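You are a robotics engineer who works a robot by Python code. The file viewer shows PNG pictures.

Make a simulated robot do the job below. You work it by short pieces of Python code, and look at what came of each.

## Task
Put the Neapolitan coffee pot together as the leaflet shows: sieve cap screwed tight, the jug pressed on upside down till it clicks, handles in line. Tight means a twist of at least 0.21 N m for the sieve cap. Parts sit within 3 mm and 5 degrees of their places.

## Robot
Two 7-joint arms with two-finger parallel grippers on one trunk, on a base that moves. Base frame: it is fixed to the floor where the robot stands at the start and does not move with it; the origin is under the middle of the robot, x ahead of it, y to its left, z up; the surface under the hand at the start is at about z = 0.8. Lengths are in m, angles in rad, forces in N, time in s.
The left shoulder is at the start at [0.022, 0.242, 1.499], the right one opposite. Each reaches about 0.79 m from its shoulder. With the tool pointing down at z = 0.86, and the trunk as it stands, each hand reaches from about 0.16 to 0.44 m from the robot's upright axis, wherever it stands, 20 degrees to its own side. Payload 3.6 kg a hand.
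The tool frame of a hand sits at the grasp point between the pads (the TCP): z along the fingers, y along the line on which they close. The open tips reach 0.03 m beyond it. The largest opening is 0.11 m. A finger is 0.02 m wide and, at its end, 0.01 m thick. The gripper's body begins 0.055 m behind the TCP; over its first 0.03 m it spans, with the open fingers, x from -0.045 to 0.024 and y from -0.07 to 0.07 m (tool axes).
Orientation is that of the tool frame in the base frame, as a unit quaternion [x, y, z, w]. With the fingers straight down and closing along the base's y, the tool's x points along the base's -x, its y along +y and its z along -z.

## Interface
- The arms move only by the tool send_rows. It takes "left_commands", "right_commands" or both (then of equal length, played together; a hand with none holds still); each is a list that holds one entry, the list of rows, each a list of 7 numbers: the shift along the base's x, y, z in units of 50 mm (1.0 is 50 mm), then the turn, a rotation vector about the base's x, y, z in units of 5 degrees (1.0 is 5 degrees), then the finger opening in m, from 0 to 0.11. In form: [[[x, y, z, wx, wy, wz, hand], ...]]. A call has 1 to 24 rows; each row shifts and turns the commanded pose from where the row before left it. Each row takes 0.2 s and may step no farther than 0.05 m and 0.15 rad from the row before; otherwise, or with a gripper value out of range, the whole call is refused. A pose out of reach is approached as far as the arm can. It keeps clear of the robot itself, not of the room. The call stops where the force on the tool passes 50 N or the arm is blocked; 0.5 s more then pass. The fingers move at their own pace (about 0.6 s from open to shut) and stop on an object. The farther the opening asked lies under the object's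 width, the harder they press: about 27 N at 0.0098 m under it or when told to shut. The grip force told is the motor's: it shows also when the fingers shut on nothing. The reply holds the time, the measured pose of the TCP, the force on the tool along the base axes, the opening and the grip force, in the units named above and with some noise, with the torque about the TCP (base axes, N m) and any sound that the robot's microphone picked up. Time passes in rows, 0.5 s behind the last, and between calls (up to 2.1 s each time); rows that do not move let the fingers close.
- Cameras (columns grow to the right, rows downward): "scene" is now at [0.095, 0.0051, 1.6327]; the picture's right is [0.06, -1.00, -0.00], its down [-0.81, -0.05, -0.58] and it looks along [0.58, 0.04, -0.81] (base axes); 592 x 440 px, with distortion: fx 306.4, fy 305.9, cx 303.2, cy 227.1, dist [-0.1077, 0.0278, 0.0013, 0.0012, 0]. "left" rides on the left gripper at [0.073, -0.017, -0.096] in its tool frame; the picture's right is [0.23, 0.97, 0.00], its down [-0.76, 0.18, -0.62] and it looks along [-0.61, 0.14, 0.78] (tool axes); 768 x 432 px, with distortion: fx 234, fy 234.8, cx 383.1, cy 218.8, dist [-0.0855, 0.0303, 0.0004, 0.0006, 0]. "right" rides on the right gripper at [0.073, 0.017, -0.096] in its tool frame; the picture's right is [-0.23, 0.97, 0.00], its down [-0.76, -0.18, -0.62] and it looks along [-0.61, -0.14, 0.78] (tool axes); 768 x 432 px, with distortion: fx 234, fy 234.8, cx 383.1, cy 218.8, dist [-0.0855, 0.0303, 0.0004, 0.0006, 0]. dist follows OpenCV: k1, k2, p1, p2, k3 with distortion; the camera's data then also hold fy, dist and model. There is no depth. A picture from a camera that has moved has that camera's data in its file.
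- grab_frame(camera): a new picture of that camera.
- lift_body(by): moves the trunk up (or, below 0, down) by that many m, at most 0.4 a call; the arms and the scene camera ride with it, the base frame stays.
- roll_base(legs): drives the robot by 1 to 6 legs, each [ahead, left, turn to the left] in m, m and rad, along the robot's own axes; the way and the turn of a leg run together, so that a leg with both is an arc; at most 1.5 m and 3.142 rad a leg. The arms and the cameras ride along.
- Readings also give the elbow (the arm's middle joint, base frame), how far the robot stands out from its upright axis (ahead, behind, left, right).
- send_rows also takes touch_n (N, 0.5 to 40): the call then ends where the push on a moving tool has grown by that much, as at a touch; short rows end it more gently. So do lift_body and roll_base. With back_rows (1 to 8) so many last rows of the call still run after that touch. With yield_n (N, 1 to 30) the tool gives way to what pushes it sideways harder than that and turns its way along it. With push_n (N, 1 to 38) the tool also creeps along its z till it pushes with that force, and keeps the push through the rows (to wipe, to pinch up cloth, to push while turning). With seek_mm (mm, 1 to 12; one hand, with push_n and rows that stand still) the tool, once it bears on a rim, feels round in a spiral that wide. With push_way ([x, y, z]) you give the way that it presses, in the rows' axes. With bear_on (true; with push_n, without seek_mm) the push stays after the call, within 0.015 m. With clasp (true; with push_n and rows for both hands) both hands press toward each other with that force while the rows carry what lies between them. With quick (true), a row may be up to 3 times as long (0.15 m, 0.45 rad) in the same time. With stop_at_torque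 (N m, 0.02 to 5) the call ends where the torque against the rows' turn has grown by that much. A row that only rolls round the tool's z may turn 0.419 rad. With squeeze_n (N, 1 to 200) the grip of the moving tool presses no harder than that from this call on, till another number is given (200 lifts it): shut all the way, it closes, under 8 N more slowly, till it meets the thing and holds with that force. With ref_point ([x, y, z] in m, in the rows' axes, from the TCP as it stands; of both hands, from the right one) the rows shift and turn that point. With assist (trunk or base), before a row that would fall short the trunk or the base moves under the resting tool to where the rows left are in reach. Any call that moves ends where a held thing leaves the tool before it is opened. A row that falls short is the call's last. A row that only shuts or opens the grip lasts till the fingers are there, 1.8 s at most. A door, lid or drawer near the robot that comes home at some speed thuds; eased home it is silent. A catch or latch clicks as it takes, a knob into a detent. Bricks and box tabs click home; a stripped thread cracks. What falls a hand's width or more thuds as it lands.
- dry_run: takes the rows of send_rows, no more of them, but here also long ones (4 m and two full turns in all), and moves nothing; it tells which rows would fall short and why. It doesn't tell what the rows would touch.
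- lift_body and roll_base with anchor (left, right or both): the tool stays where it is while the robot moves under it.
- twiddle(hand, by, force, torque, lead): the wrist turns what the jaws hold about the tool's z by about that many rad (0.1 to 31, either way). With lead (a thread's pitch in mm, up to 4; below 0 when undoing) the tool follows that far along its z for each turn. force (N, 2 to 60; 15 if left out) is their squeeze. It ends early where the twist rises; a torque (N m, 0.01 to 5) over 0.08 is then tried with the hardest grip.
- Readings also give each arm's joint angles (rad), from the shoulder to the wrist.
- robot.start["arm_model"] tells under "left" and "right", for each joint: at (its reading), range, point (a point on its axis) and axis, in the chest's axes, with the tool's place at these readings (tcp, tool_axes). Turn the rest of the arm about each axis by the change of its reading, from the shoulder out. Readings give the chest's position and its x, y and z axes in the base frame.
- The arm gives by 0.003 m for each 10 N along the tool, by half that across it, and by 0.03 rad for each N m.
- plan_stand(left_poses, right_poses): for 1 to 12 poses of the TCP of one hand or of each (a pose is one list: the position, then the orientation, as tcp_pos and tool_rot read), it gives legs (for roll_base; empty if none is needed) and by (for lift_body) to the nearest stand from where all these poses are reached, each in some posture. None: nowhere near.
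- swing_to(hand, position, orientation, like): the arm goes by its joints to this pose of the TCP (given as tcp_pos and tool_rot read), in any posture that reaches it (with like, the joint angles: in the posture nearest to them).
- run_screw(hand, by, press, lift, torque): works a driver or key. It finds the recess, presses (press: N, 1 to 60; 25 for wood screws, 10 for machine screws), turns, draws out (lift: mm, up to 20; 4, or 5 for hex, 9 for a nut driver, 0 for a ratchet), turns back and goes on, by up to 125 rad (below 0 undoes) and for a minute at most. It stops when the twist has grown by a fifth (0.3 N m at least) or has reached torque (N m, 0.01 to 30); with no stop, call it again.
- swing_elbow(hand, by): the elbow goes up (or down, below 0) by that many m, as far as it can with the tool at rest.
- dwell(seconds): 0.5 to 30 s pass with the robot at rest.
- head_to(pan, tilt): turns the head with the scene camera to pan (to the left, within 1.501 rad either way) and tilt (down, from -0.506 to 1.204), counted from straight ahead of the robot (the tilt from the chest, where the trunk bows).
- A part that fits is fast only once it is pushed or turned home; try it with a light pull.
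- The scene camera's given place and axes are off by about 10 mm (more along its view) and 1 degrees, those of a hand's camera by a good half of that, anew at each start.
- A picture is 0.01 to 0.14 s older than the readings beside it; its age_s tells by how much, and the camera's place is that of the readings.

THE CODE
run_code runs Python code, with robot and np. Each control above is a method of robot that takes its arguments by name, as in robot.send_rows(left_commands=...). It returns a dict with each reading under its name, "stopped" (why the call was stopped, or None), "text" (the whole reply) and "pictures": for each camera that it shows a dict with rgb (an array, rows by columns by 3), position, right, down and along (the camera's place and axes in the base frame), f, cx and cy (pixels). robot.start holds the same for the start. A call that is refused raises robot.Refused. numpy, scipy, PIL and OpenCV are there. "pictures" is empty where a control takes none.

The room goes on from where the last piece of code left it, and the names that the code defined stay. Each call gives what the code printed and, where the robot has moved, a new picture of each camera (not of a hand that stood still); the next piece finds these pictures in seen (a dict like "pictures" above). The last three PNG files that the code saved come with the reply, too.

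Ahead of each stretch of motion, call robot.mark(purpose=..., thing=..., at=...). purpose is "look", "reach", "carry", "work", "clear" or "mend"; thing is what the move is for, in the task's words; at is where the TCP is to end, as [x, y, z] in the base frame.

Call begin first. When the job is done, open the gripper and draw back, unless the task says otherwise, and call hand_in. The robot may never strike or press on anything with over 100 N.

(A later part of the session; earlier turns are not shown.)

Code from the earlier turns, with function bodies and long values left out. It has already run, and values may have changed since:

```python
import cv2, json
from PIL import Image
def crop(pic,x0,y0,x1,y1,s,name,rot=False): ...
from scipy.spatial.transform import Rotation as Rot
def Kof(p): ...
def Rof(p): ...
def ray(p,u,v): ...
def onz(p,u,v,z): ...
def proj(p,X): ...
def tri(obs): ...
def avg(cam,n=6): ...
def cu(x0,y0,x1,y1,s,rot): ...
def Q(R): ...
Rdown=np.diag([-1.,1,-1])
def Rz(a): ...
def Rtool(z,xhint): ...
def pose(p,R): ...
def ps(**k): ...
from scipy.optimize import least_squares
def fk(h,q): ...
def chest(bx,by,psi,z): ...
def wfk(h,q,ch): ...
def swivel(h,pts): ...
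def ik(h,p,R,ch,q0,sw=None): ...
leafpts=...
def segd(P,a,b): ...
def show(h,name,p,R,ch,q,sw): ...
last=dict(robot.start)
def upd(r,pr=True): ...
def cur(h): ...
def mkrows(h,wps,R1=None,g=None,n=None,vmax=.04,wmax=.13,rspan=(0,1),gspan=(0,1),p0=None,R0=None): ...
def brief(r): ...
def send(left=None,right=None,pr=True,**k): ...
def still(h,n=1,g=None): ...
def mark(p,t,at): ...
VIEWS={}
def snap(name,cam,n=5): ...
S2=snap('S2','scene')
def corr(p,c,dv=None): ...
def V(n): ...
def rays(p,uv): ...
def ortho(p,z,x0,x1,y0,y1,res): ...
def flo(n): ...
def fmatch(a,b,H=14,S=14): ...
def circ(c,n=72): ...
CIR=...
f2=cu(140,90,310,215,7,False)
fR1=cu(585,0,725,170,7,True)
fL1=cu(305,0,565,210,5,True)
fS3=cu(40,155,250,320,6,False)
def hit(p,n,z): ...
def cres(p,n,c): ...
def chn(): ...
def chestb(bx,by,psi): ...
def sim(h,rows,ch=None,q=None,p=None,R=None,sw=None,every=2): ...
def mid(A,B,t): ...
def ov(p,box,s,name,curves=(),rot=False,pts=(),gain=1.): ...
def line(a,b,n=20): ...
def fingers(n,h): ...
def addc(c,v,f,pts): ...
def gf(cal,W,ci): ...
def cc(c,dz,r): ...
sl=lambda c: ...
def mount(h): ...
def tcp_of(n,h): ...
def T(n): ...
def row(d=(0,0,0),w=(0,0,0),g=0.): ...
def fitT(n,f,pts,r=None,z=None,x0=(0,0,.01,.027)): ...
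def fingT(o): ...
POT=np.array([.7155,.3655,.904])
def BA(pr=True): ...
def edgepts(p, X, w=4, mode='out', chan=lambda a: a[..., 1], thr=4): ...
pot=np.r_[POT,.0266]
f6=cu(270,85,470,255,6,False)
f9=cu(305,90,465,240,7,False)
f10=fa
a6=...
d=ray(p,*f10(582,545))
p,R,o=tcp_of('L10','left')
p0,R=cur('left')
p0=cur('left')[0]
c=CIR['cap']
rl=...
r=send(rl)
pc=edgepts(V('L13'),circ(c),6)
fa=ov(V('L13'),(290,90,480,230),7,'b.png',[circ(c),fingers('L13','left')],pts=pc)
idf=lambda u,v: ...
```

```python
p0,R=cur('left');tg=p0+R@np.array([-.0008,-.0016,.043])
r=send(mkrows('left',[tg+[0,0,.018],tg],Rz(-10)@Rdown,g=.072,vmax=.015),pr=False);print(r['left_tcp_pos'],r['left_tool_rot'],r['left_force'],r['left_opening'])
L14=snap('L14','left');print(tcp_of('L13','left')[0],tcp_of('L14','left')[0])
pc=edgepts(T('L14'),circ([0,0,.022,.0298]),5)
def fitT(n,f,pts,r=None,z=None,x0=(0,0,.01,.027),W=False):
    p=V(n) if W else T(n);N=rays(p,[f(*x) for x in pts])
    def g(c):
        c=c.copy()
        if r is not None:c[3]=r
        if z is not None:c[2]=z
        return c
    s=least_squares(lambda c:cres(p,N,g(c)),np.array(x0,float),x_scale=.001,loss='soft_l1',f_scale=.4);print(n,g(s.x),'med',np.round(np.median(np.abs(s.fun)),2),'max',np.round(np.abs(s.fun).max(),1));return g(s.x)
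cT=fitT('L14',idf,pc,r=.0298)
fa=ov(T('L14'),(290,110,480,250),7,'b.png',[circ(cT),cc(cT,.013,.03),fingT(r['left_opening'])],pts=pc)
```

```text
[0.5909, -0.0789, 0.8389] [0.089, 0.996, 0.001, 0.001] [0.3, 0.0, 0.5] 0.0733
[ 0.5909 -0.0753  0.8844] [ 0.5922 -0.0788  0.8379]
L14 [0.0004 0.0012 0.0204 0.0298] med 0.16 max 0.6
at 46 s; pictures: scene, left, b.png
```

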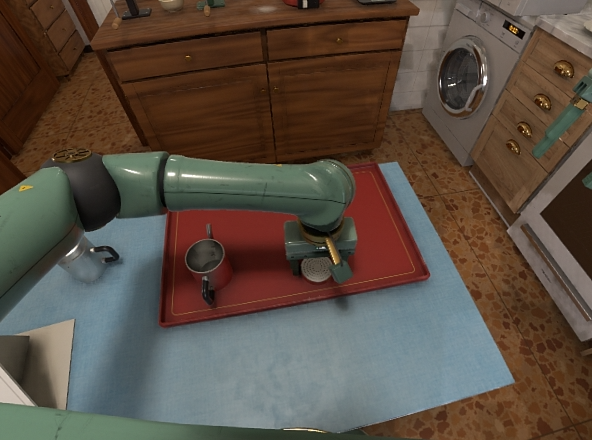

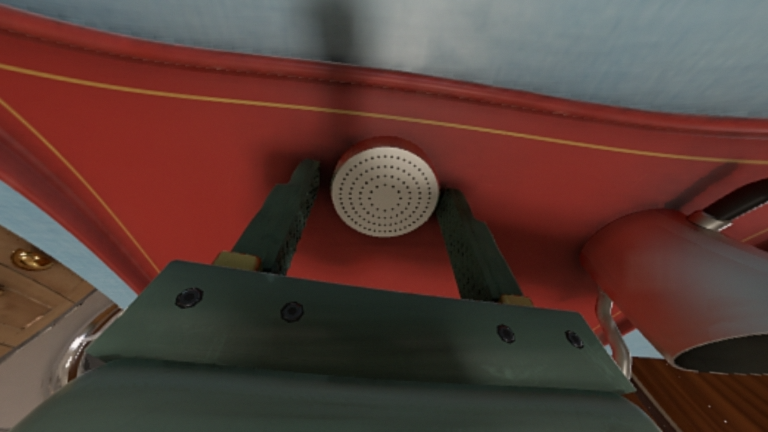

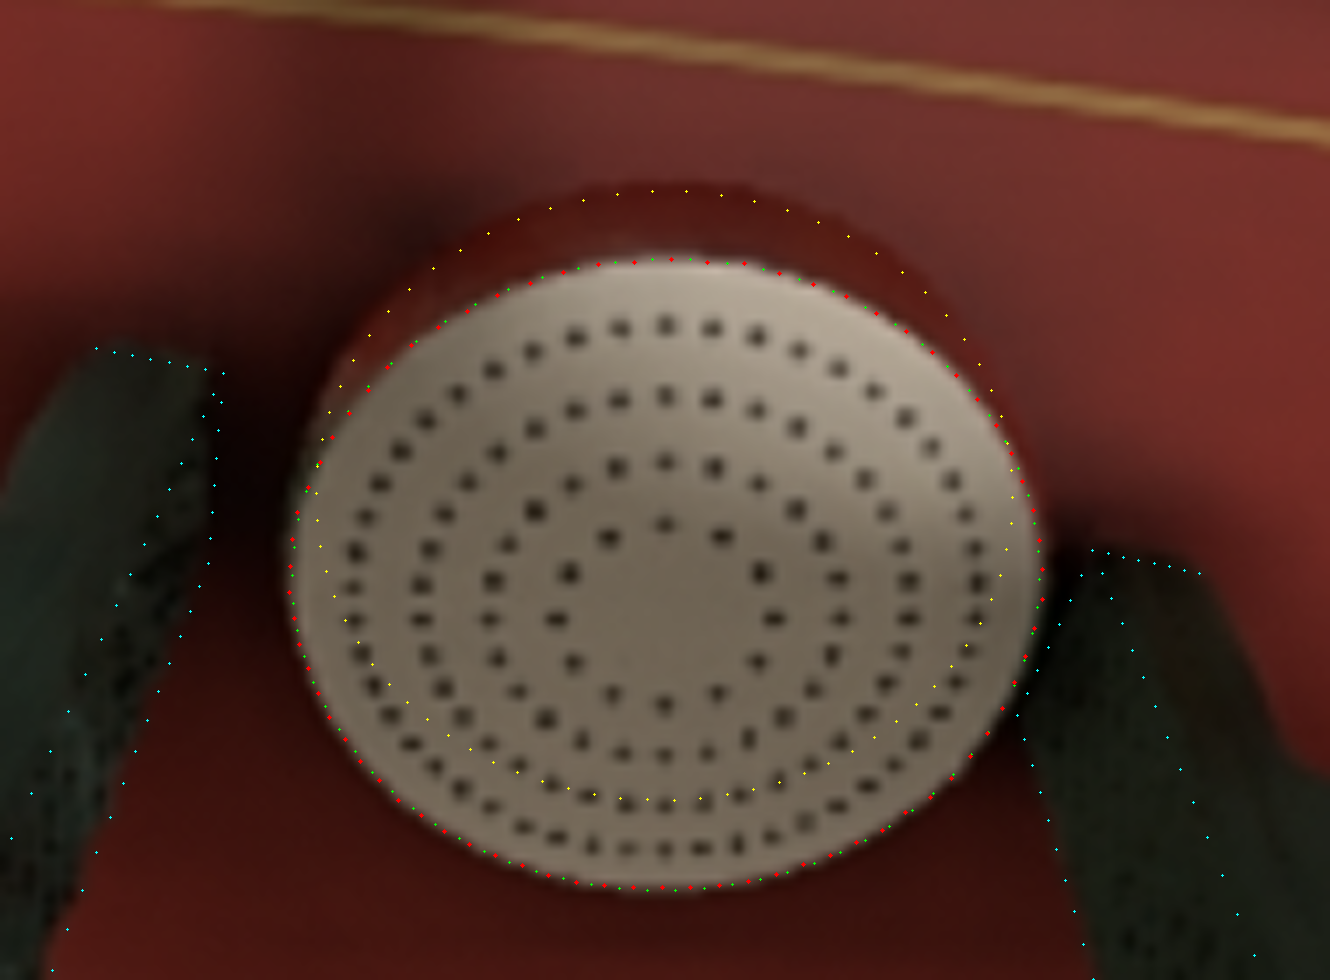

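```python
p0,R=cur('left')
r=send([row(R@[0,.0008,0],g=.066),row(g=.04),row(g=.04)],pr=False);print(r['left_tcp_pos'],r['left_force'],r['left_opening'],r['left_gripper_force'])
assert .055<r['left_opening']<.066
mark('carry','sieve cap onto the sleeve',[POT[0],POT[1],.93])
p0=cur('left')[0]
r=send(mkrows('left',[p0+[0.002,0.002,.04],[.63,-.04,.985]],vmax=.04),pr=False);print(r['left_tcp_pos'],r['left_force'],r['left_opening'],r['stopped'])
L15=snap('L15','left')
pc=edgepts(T('L15'),circ([0,0,.0204,.0298]),4);capT=fitT('L15',idf,pc,r=.0298)
def handle(c,phi,r1=.066,z1=.861,z2=.822,k=.008):
    rz=np.vstack([line([.034,z1],[r1-k,z1],12),line([r1-k,z1],[r1,z1-k*np.sign(z1-z2)],5),line([r1,z1-k*np.sign(z1-z2)],[r1,z2+k*np.sign(z1-z2)],12),line([r1,z2+k*np.sign(z1-z2)],[r1-k,z2],5),line([r1-k,z2],[.034,z2],12)])
    a=np.radians(phi);return np.c_[c[0]+rz[:,0]*np.cos(a),c[1]+rz[:,0]*np.sin(a),rz[:,1]]
def tiles(vs,X,curves,name,half=None,size=460,gain=1.3):
    ims=[]
    for v in vs:
        uv=proj(V(v),X);m=(uv.max(0)+uv.min(0))/2;h=half or int((uv.max(0)-uv.min(0)).max()*.7+3);s=max(1,size//(2*h));h=size//(2*s)
        H,Wd=VIEWS[v]['rgb'].shape[:2];u=int(np.clip(m[0],h,Wd-h));w=int(np.clip(m[1],h,H-h))
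        im=ov(V(v),(u-h,w-h,u+h,w+h),s,None,curves,gain=gain);o=np.zeros((size,size,3),np.uint8);o[:im.shape[0],:im.shape[1]]=im;cv2.putText(o,v,(5,20),0,.6,(255,255,255),1);ims.append(o)
    while len(ims)%3:ims.append(np.zeros_like(ims[0]))
    Image.fromarray(np.vstack([np.hstack(ims[i:i+3]) for i in range(0,len(ims),3)])).save(name)
Hb=handle(CIR['boiler'],-94);tiles(['S2','S3','L2','L4','L6','L5'],Hb,[Hb],'a.png')
Hj=handle(CIR['jug'],172,z1=.868,z2=.829);tiles(['S2','S3','L13','R0','L0','L1'],Hj,[Hj,circ(CIR['jug'])],'b.png')
```

```text
[0.591, -0.0761, 0.8391] [0.1, 0.3, 0.1] 0.0603 27.1
[0.631, -0.0425, 0.9856] [1.1, 0.6, 0.6] 0.0603 None
L15 [0.0007 0.     0.0204 0.0298] med 0.13 max 2.1
at 49 s; pictures: scene, left, a.png, b.png
```

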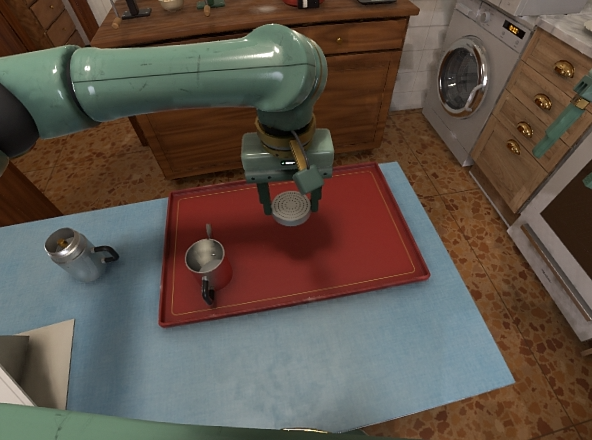

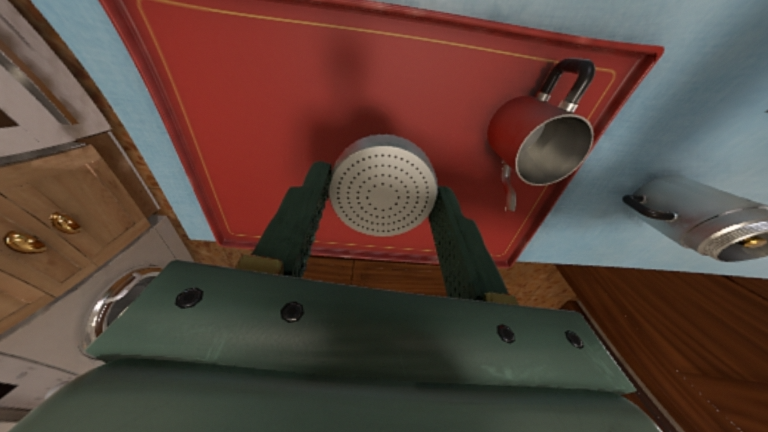

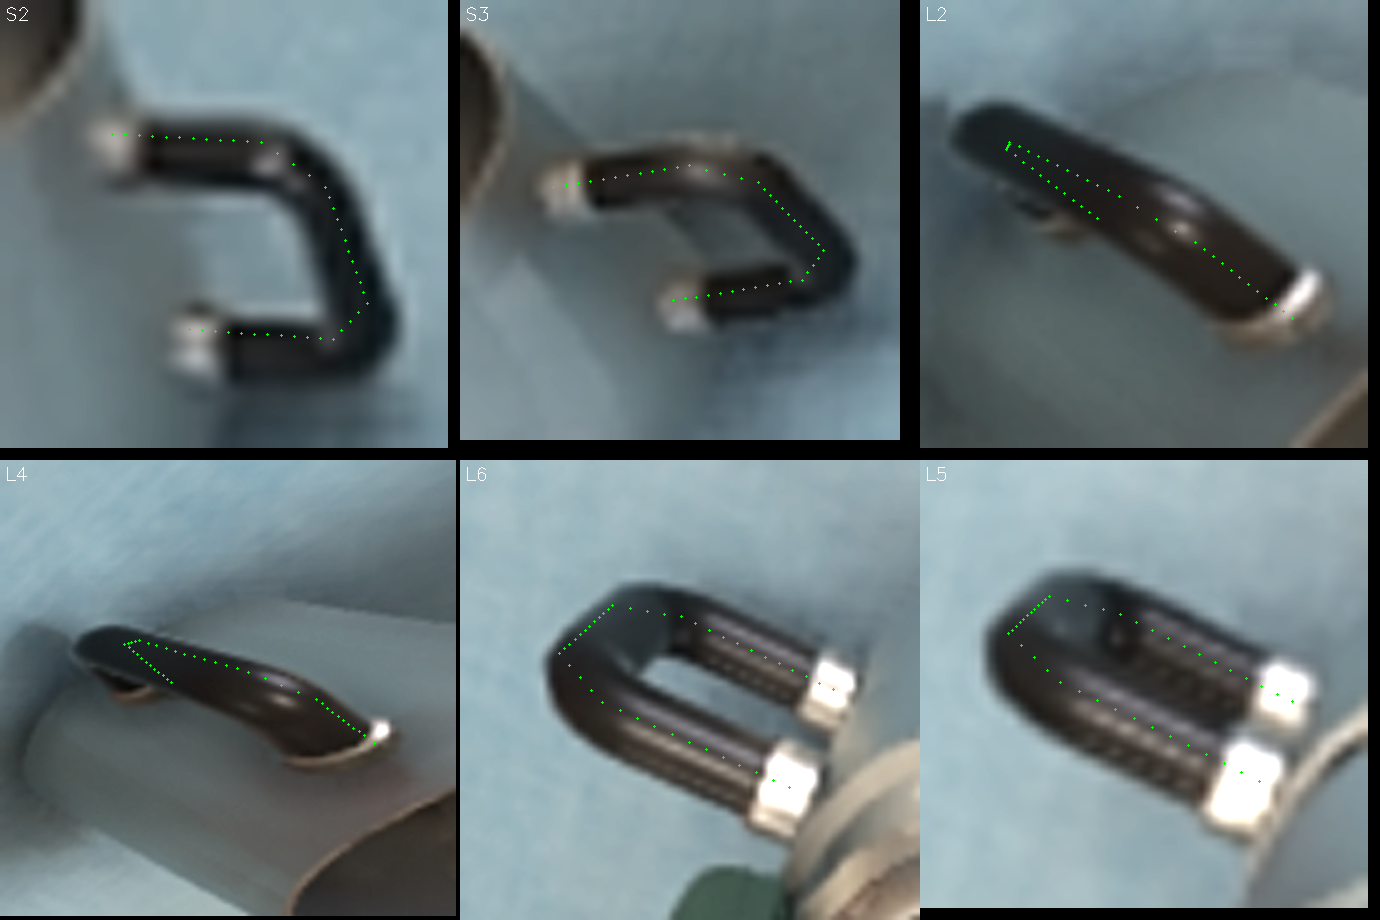

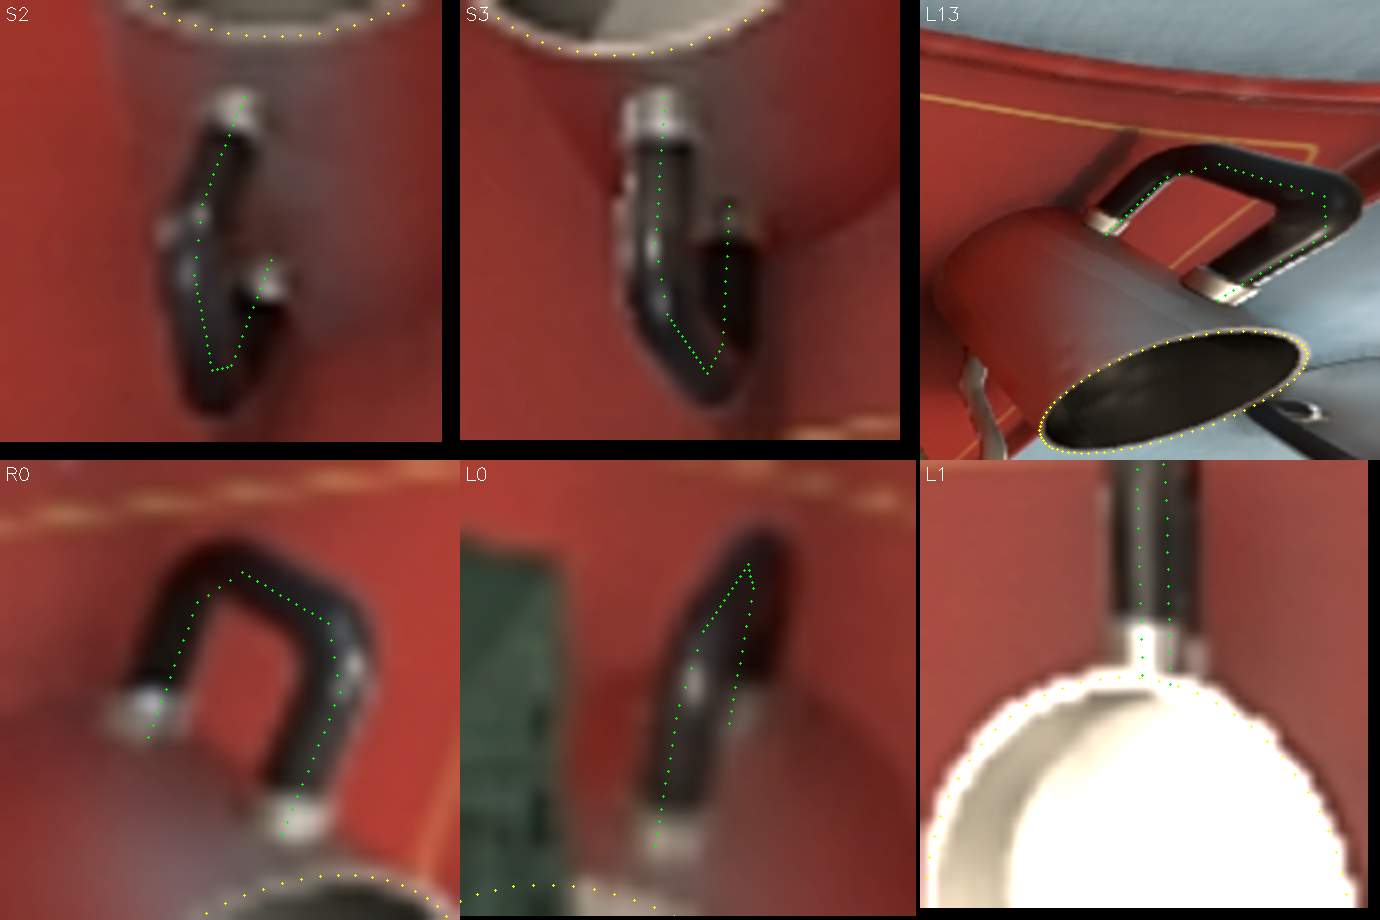

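```python
S12=snap('S12','scene',8)
ov(V('L15'),(615,165,768,275),9,'a.png',[],gain=1.3)
ov(V('S12'),(35,218,125,292),14,'b.png',[],gain=1.3)
crop(S2,0,120,125,262,9,'c.png')
```

```text
at 49 s; pictures: a.png, b.png, c.png
```

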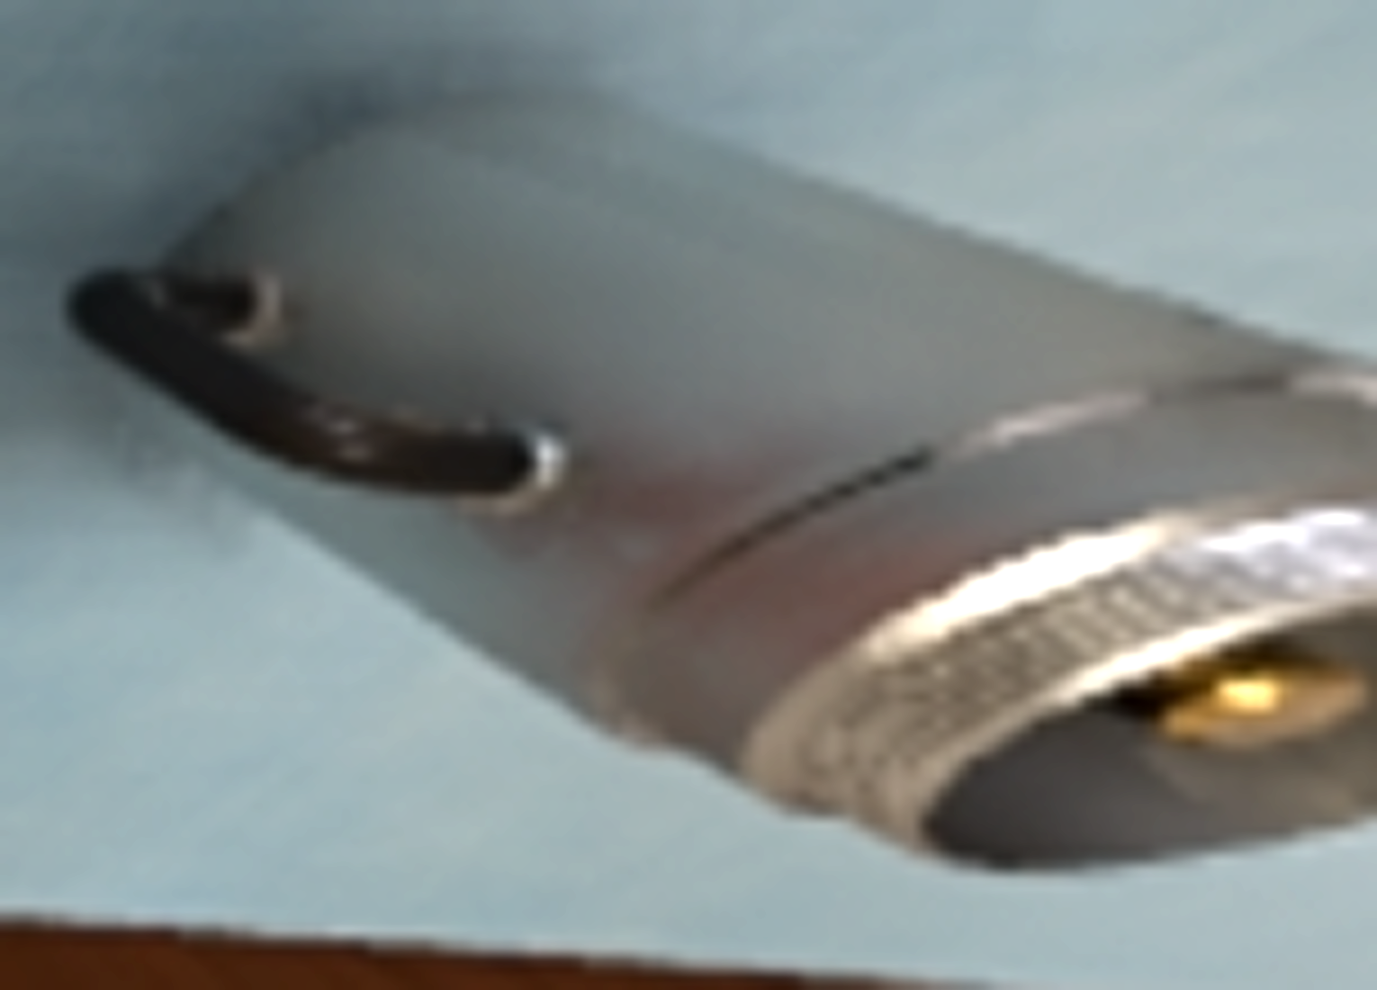

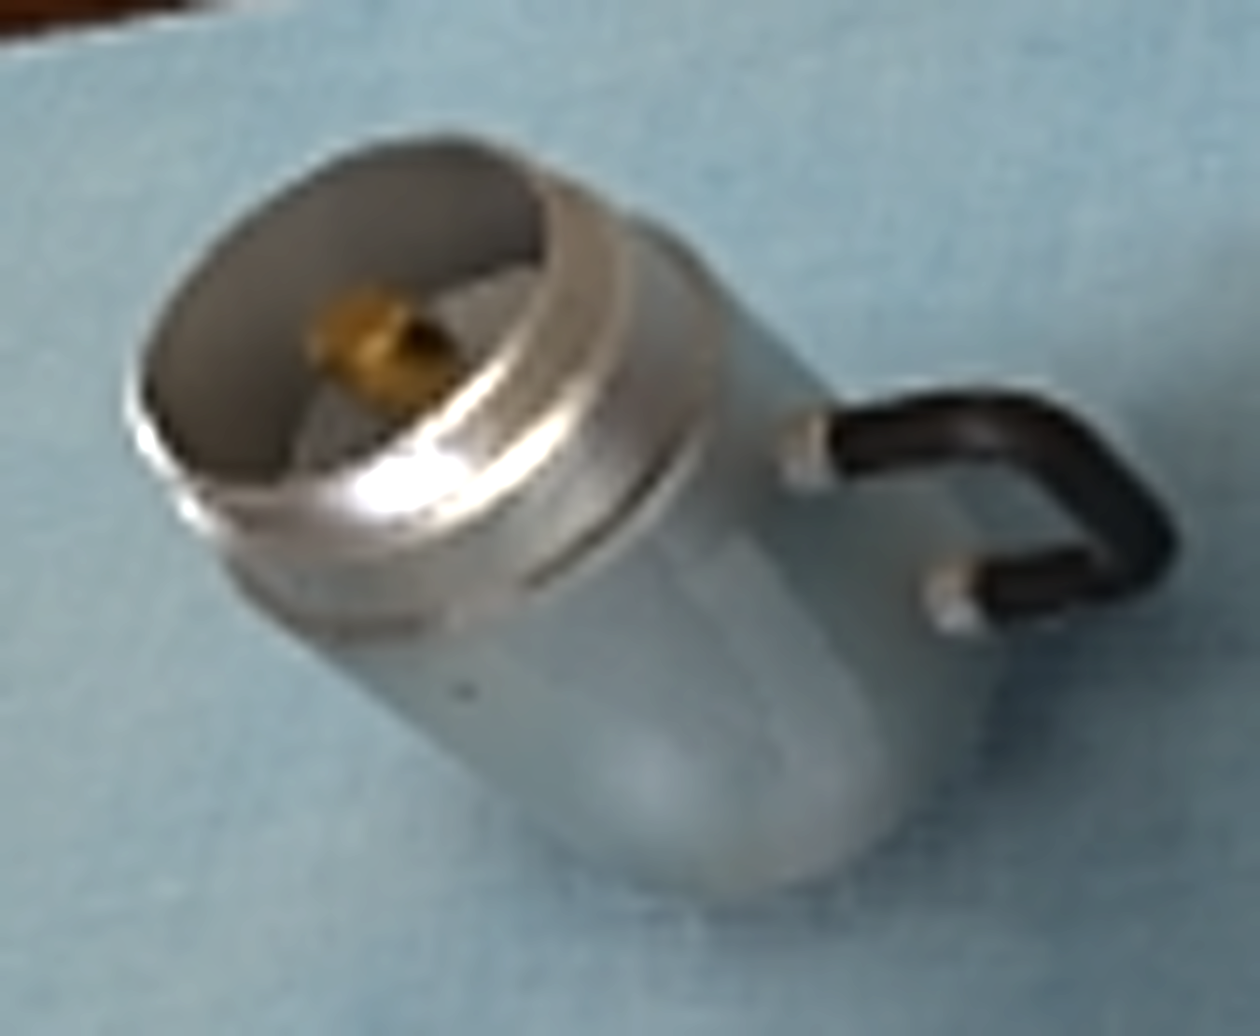

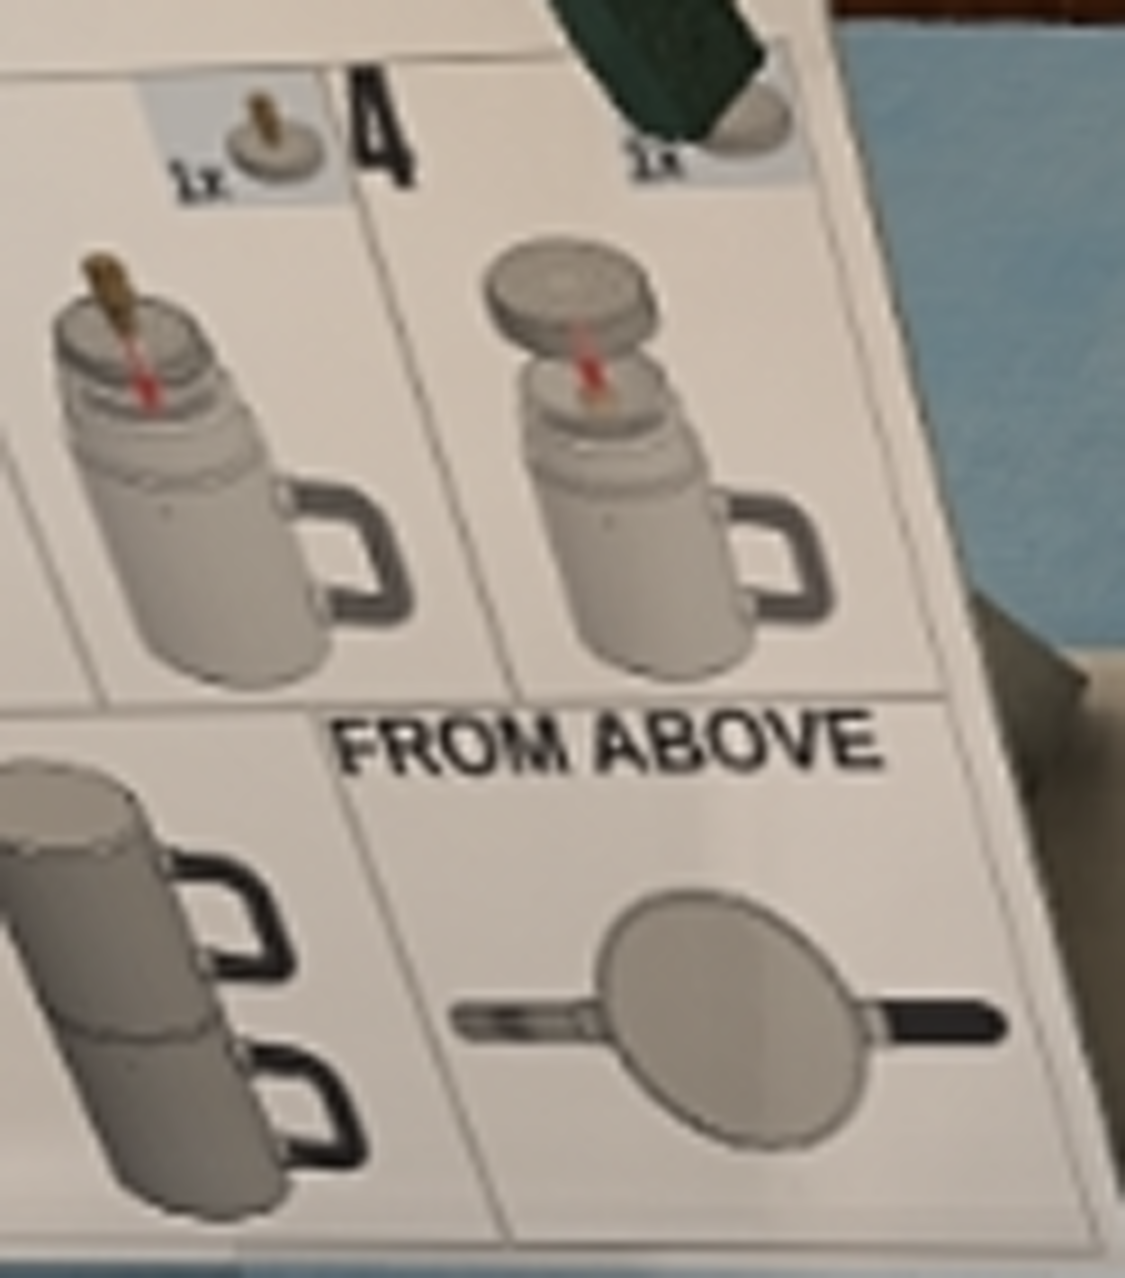

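```python
print(last['left_elbow'])
r=upd(robot.roll_base(legs=[[0.008,0.04,0.454]]),False);brief(r)
S13=snap('S13','scene');L16=snap('L16','left');R6=snap('R6','right')
pot=np.r_[.7158,.3652,.903,.0266];Hb=handle(pot,-93,z1=.859,z2=.819)
tiles(['S13','L16'],np.vstack([circ(pot),Hb]),[circ(pot),Hb],'a.png')
```

```text
[0.6484, 0.2483, 1.1835]
t: 50.9
left_tcp_pos: [0.6435, 0.1985, 0.9857]
left_tool_rot: [-0.139, 0.99, -0.001, -0.002]
left_force: [-0.6, 0.9, 0.2]
left_torque: [-0.01, 0.03, 0.05]
left_opening: 0.0603
left_gripper_force: 27.6
left_joint angles: [1.67, 0.337, -1.588, 1.749, 2.131, -1.88, 2.149]
left_elbow: [0.531, 0.4654, 1.1836]
right_tcp_pos: [0.7153, -0.1773, 1.0799]
right_tool_rot: [0.162, 0.972, 0.119, -0.121]
right_force: [-1.2, -0.1, 1.1]
right_torque: [0.0, -0.02, 0.03]
right_opening: 0.0693
right_gripper_force: 0.1
right_joint angles: [1.922, 1.124, -1.662, 1.613, -1.815, 2.044, -2.833]
right_elbow: [0.5039, -0.3741, 1.2289]
robot x, y, heading: [0.206, 0.095, 0.135]
chest position: [0.2548, 0.1057, 1.1994]
at 51 s; pictures: scene, right, left, a.png
```

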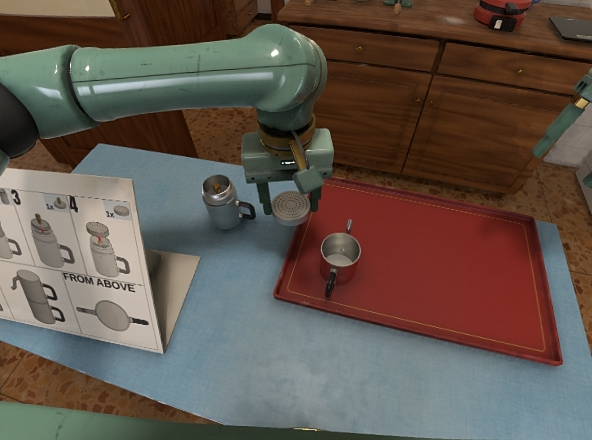

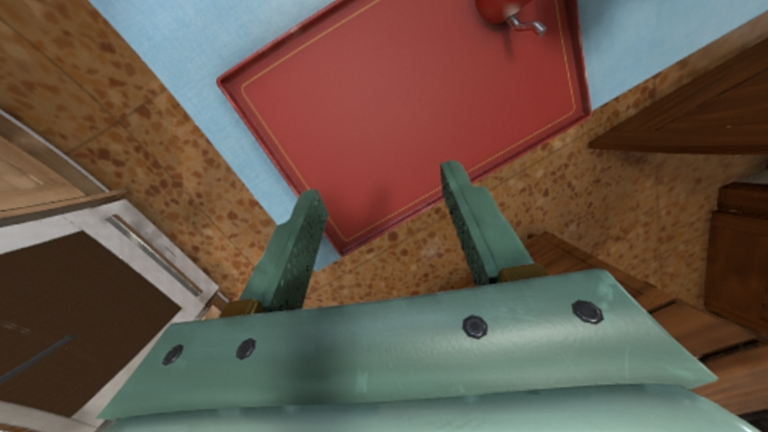

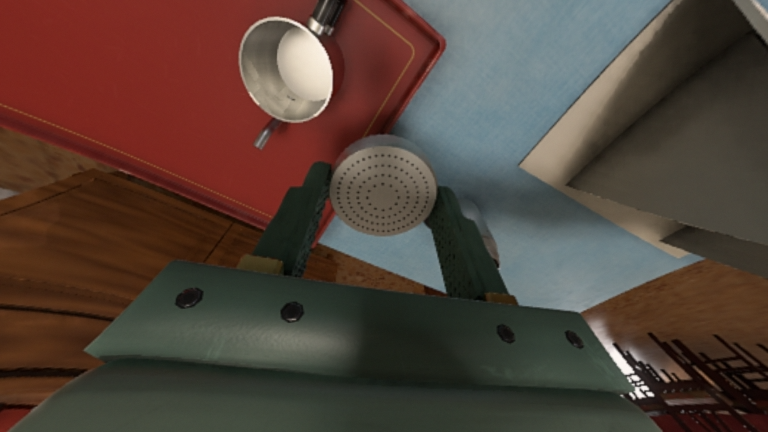

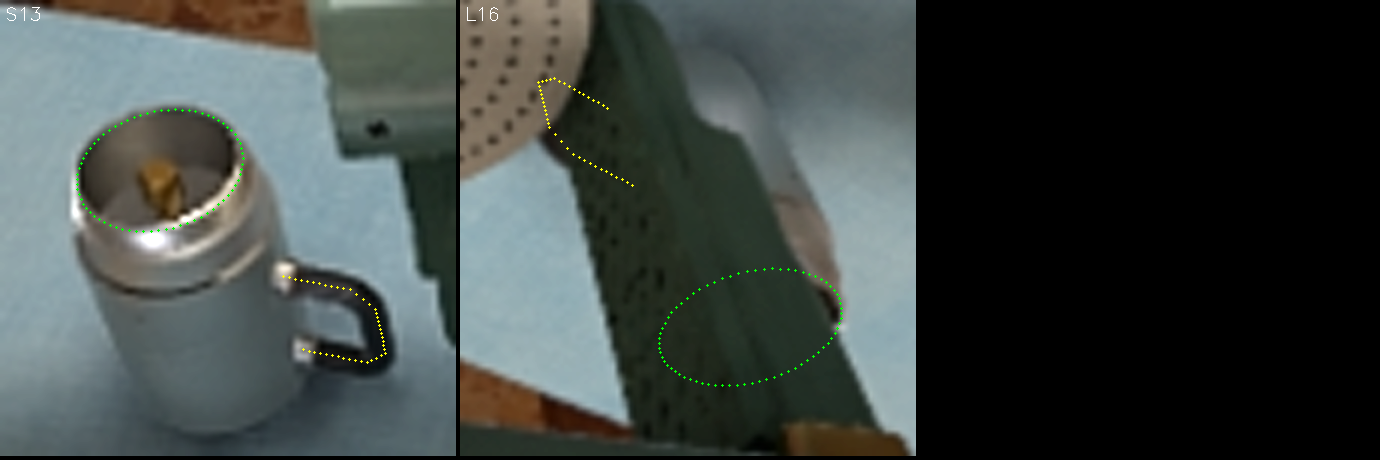

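```python
from scipy.spatial import cKDTree
def box(x0,x1,y0,y1,z0,z1,d=.006):
    g=np.array(np.meshgrid(*[np.linspace(a,b,max(2,int((b-a)/d)+1)) for a,b in[(x0,x1),(y0,y1),(z0,z1)]])).reshape(3,-1).T
    return g[((g==g.min(0))|(g==g.max(0))).any(1)]
def handpts(h,o):
    t,M=mount(h);P=[box(-.045,.024,-.066,.066,-.085,-.055),box(-.045,.026,-.06,.06,-.118,-.085),t+box(-.016,.016,-.016,.016,-.03,.003)@M]
    for s in(-1,1):P+=[box(-.01,.01,o/2,o/2+.011,0,.03)*[1,s,1],box(-.01,.01,o/2,o/2+.02,-.055,0)*[1,s,1]]
    P+=[circ([0,0,z,.04],24) for z in np.arange(-.12,-.2,-.01)]
    return np.vstack(P)
def armpts(h,p,R,q,ch,o):
    pts=wfk(h,q,ch)[2];E,Wp=pts[3],pts[5];n=(Wp-E)/np.linalg.norm(Wp-E);a=np.cross(n,[0,0,1]);a/=np.linalg.norm(a);b=np.cross(n,a)
    ring=np.array([np.cos(t)*a+np.sin(t)*b for t in np.linspace(0,6.28,20)])*.043
    return np.vstack([handpts(h,o)@R.T+p]+[x+ring for x in line(E,Wp+n*.02,25)])
sp,res=tri([(V('S3'),*fS3(1011,415)),(V('R1'),*fR1(372,838)),(V('L1'),*fL1(1078,466)),(V('S2'),*f2(930,381))]);print('spout tip',sp,res)
J=CIR['jug'];jugpts=np.vstack([cc(J,-z,.034) for z in np.arange(0,.075,.008)]+[sp+[0,0,.005],handle(J,172,r1=.071,z1=.873,z2=.825)])
def poses(h,rows,sw=None,start=None):
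    ch=chn();q=np.array(last[h+'_joint angles']);p,R=cur(h)
    if start:p,R,q=start[:3]
    s0=swivel(h,wfk(h,q,ch)[2]);out=[];sw=s0 if sw is None else sw
    for i,w in enumerate(rows):
        p=p+np.array(w[:3])*.05;R=Rot.from_rotvec(np.radians(np.array(w[3:6])*5)).as_matrix()@R;q,e=ik(h,p,R,ch,q,s0+(sw-s0)*(i+1)/len(rows));out.append((p,R,q,w[6],e))
    return out
def dmin(A,B): return cKDTree(A).query(B)[0].min()
def check(rl,rr,obs,sl_=None,sr=None,swl=None,swr=None):
    PL,PR=poses('left',rl,swl,sl_),poses('right',rr,swr,sr)
    for i,(a,b) in enumerate(zip(PL,PR)):
        A=armpts('left',*a[:3],chn(),a[3]);B=armpts('right',*b[:3],chn(),b[3])
        print(i,'LR %.3f Lobs %.3f Robs %.3f Lleaf %.3f Rleaf %.3f zmin %.3f e %.3f %.3f'%(dmin(A,B),dmin(A,obs),dmin(B,obs),dmin(A,leafpts),dmin(B,leafpts),min(A[:,2].min(),B[:,2].min()),a[4],b[4]),np.round(a[2][4:],1),np.round(b[2][4:],1))
    return PL[-1],PR[-1]
def Rside(az,pitch):
    a,t=np.radians([az,pitch]);return Rtool([np.cos(a)*np.cos(t),np.sin(a)*np.cos(t),-np.sin(t)],[0,0,1])
Rh=Rside(87,32);ph=np.array([.7155,.3648,.853])+.0754*np.array([np.cos(np.radians(-93)),np.sin(np.radians(-93)),0]);pre=ph-.045*Rh[:,2]
rl=mkrows('left',[[.70,.335,.978],[.7165,.3657,.953]],Rz(45)@Rdown,n=14)
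rr=mkrows('right',[[.708,.08,1.01],[.708,.19,.93],pre],Rh,g=.045,n=14)
print(np.abs(np.array(rr))[:,:6].max(0))
a,b=check(rl,rr,jugpts)
a,b=check([row([0,0,-.027],g=.06)]+[row(w=(0,0,-30),g=.06)]*10,[row(ph-pre,g=.01)]+[row(g=.01)]*10,jugpts,a,b)
```

```text
spout tip [0.7013 0.1027 0.8745] [array([-0.3,  0.3]), array([-0.7,  0.8]), array([ 0.2, -0.5]), array([ 0.3, -0.3])]
[0.0301 0.7713 0.5024 0.496  0.5413 1.0462]
0 LR 0.254 Lobs 0.079 Robs 0.272 Lleaf 0.073 Rleaf 0.507 zmin 0.956 e 0.000 0.000 [ 2.1 -1.9  2.1] [-1.8  2.  -2.8]
1 LR 0.234 Lobs 0.084 Robs 0.251 Lleaf 0.073 Rleaf 0.478 zmin 0.956 e 0.000 0.000 [ 2.1 -1.9  2.1] [-1.7  1.9 -2.6]
2 LR 0.211 Lobs 0.092 Robs 0.226 Lleaf 0.073 Rleaf 0.444 zmin 0.955 e 0.000 0.000 [ 2.1 -1.9  2.2] [-1.6  1.8 -2.4]
3 LR 0.187 Lobs 0.102 Robs 0.200 Lleaf 0.072 Rleaf 0.410 zmin 0.955 e 0.000 0.000 [ 2.1 -1.9  2.2] [-1.5  1.7 -2.2]
4 LR 0.165 Lobs 0.114 Robs 0.173 Lleaf 0.072 Rleaf 0.377 zmin 0.955 e 0.000 0.000 [ 2.1 -1.9  2.2] [-1.5  1.6 -2. ]
5 LR 0.144 Lobs 0.126 Robs 0.140 Lleaf 0.071 Rleaf 0.346 zmin 0.954 e 0.000 0.000 [ 2.1 -1.9  2.1] [-1.4  1.4 -1.8]
6 LR 0.126 Lobs 0.139 Robs 0.110 Lleaf 0.071 Rleaf 0.316 zmin 0.953 e 0.000 0.000 [ 2.1 -1.9  2.1] [-1.4  1.3 -1.7]
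7 LR 0.111 Lobs 0.153 Robs 0.088 Lleaf 0.070 Rleaf 0.284 zmin 0.952 e 0.000 0.000 [ 2.1 -1.9  2.1] [-1.4  1.1 -1.5]
8 LR 0.105 Lobs 0.167 Robs 0.068 Lleaf 0.069 Rleaf 0.248 zmin 0.949 e 0.000 0.000 [ 2.1 -1.9  2.1] [-1.4  1.  -1.4]
9 LR 0.105 Lobs 0.181 Robs 0.055 Lleaf 0.068 Rleaf 0.214 zmin 0.926 e 0.000 0.000 [ 2.1 -1.9  2.1] [-1.4  0.8 -1.2]
10 LR 0.096 Lobs 0.194 Robs 0.044 Lleaf 0.065 Rleaf 0.182 zmin 0.903 e 0.000 0.000 [ 2.1 -1.9  2.1] [-1.4  0.7 -1.1]
11 LR 0.084 Lobs 0.204 Robs 0.018 Lleaf 0.059 Rleaf 0.152 zmin 0.881 e 0.000 0.000 [ 2.1 -1.8  2.1] [-1.3  0.5 -1. ]
12 LR 0.078 Lobs 0.212 Robs 0.011 Lleaf 0.054 Rleaf 0.131 zmin 0.862 e 0.000 0.000 [ 2.1 -1.8  2.1] [-1.3  0.4 -0.9]
13 LR 0.075 Lobs 0.213 Robs 0.010 Lleaf 0.051 Rleaf 0.121 zmin 0.852 e 0.000 0.000 [ 2.1 -1.8  2.1] [-1.3  0.4 -0.9]
0 LR 0.045 Lobs 0.194 Robs 0.024 Lleaf 0.034 Rleaf 0.110 zmin 0.829 e 0.000 0.000 [ 2.  -1.8  2.1] [-1.1  0.3 -1.1]
1 LR 0.033 Lobs 0.192 Robs 0.024 Lleaf 0.033 Rleaf 0.110 zmin 0.829 e 0.000 0.000 [ 2.  -1.8  1.5] [-1.1  0.3 -1.1]
2 LR 0.034 Lobs 0.188 Robs 0.024 Lleaf 0.033 Rleaf 0.110 zmin 0.829 e 0.000 0.000 [ 2.  -1.8  1. ] [-1.1  0.3 -1.1]
3 LR 0.028 Lobs 0.184 Robs 0.024 Lleaf 0.033 Rleaf 0.110 zmin 0.829 e 0.000 0.000 [ 2.  -1.8  0.5] [-1.1  0.3 -1.1]
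4 LR 0.053 Lobs 0.190 Robs 0.024 Lleaf 0.034 Rleaf 0.110 zmin 0.829 e 0.000 0.000 [ 2.  -1.8 -0. ] [-1.1  0.3 -1.1]
5 LR 0.053 Lobs 0.212 Robs 0.024 Lleaf 0.034 Rleaf 0.110 zmin 0.829 e 0.000 0.000 [ 2.  -1.8 -0.6] [-1.1  0.3 -1.1]
6 LR 0.028 Lobs 0.195 Robs 0.024 Lleaf 0.034 Rleaf 0.110 zmin 0.829 e 0.000 0.000 [ 2.  -1.8 -1.1] [-1.1  0.3 -1.1]
7 LR 0.033 Lobs 0.183 Robs 0.024 Lleaf 0.034 Rleaf 0.110 zmin 0.829 e 0.000 0.000 [ 2.  -1.8 -1.6] [-1.1  0.3 -1.1]
8 LR 0.034 Lobs 0.188 Robs 0.024 Lleaf 0.034 Rleaf 0.110 zmin 0.829 e 0.000 0.000 [ 2.  -1.8 -2.1] [-1.1  0.3 -1.1]
9 LR 0.047 Lobs 0.190 Robs 0.024 Lleaf 0.034 Rleaf 0.110 zmin 0.829 e 0.000 0.000 [ 2.  -1.8 -2.6] [-1.1  0.3 -1.1]
10 LR 0.035 Lobs 0.204 Robs 0.024 Lleaf 0.004 Rleaf 0.110 zmin 0.829 e 0.007 0.000 [ 1.9 -2.1 -3. ] [-1.1  0.3 -1.1]
at 51 s; pictures: none, as the robot has not moved
```

```python
Rh=Rside(87,35);ph=ph+[0,0,.001];pre=ph+[-.001,-.022,.04]
rr=mkrows('right',[[.708,.08,1.02],[.709,.205,.95],pre],Rh,g=.045,n=14)
mark('carry','sieve cap onto the sleeve, the right hand to the boiler handle',[.7165,.3657,.93])
r=send(rl,rr)
S14=snap('S14','scene');L17=snap('L17','left');R7=snap('R7','right')
p,R,o=tcp_of('L17','left');print(p,tcp_of('R7','right')[0]);c=np.r_[p+R@capT[:3],.0302]
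fa=ov(V('L17'),(300,90,470,250),6,'a.png',[circ(pot),cc(c,-.0135,.0305),cc(pot,-.025,.0335)],gain=1.1)
fb=ov(V('R7'),(290,0,480,230),5,'b.png',[circ(pot),cc(c,-.0135,.0305),cc(pot,-.025,.0335),Hb],gain=1.1)
fc=ov(V('S14'),(165,120,285,240),8,'c.png',[circ(pot),cc(c,-.0135,.0305),circ(c)],gain=1.2)
```

```text
t: 54.5
left_tcp_pos: [0.717, 0.3657, 0.9547]
left_tool_rot: [-0.382, 0.924, 0.004, 0.0]
left_force: [-0.3, 0.4, 0.8]
left_torque: [0.02, -0.01, 0.01]
left_opening: 0.0603
left_gripper_force: 27.2
left_joint angles: [1.616, 0.609, -1.6, 1.496, 2.059, -1.798, 2.096]
left_elbow: [0.4864, 0.5407, 1.1709]
right_tcp_pos: [0.7102, 0.2677, 0.8946]
right_tool_rot: [0.643, 0.612, 0.334, -0.318]
right_force: [0.5, 0.3, 0.3]
right_torque: [0.02, -0.02, -0.02]
right_opening: 0.0443
right_gripper_force: 0.1
right_joint angles: [1.154, 0.267, -1.379, 1.377, -1.841, 0.705, -0.73]
right_elbow: [0.5798, -0.1466, 1.0388]
left joints allow a turn about the tool's z of: [5.585, -1.396]
right joints allow a turn about the tool's z of: [4.363, -2.269]
robot x, y, heading: [0.206, 0.0949, 0.135]
chest position: [0.2547, 0.1053, 1.1997]
[0.7171 0.3674 0.9541] [0.7103 0.2686 0.8943]
at 55 s; pictures: scene, right, left, a.png, b.png, c.png
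```

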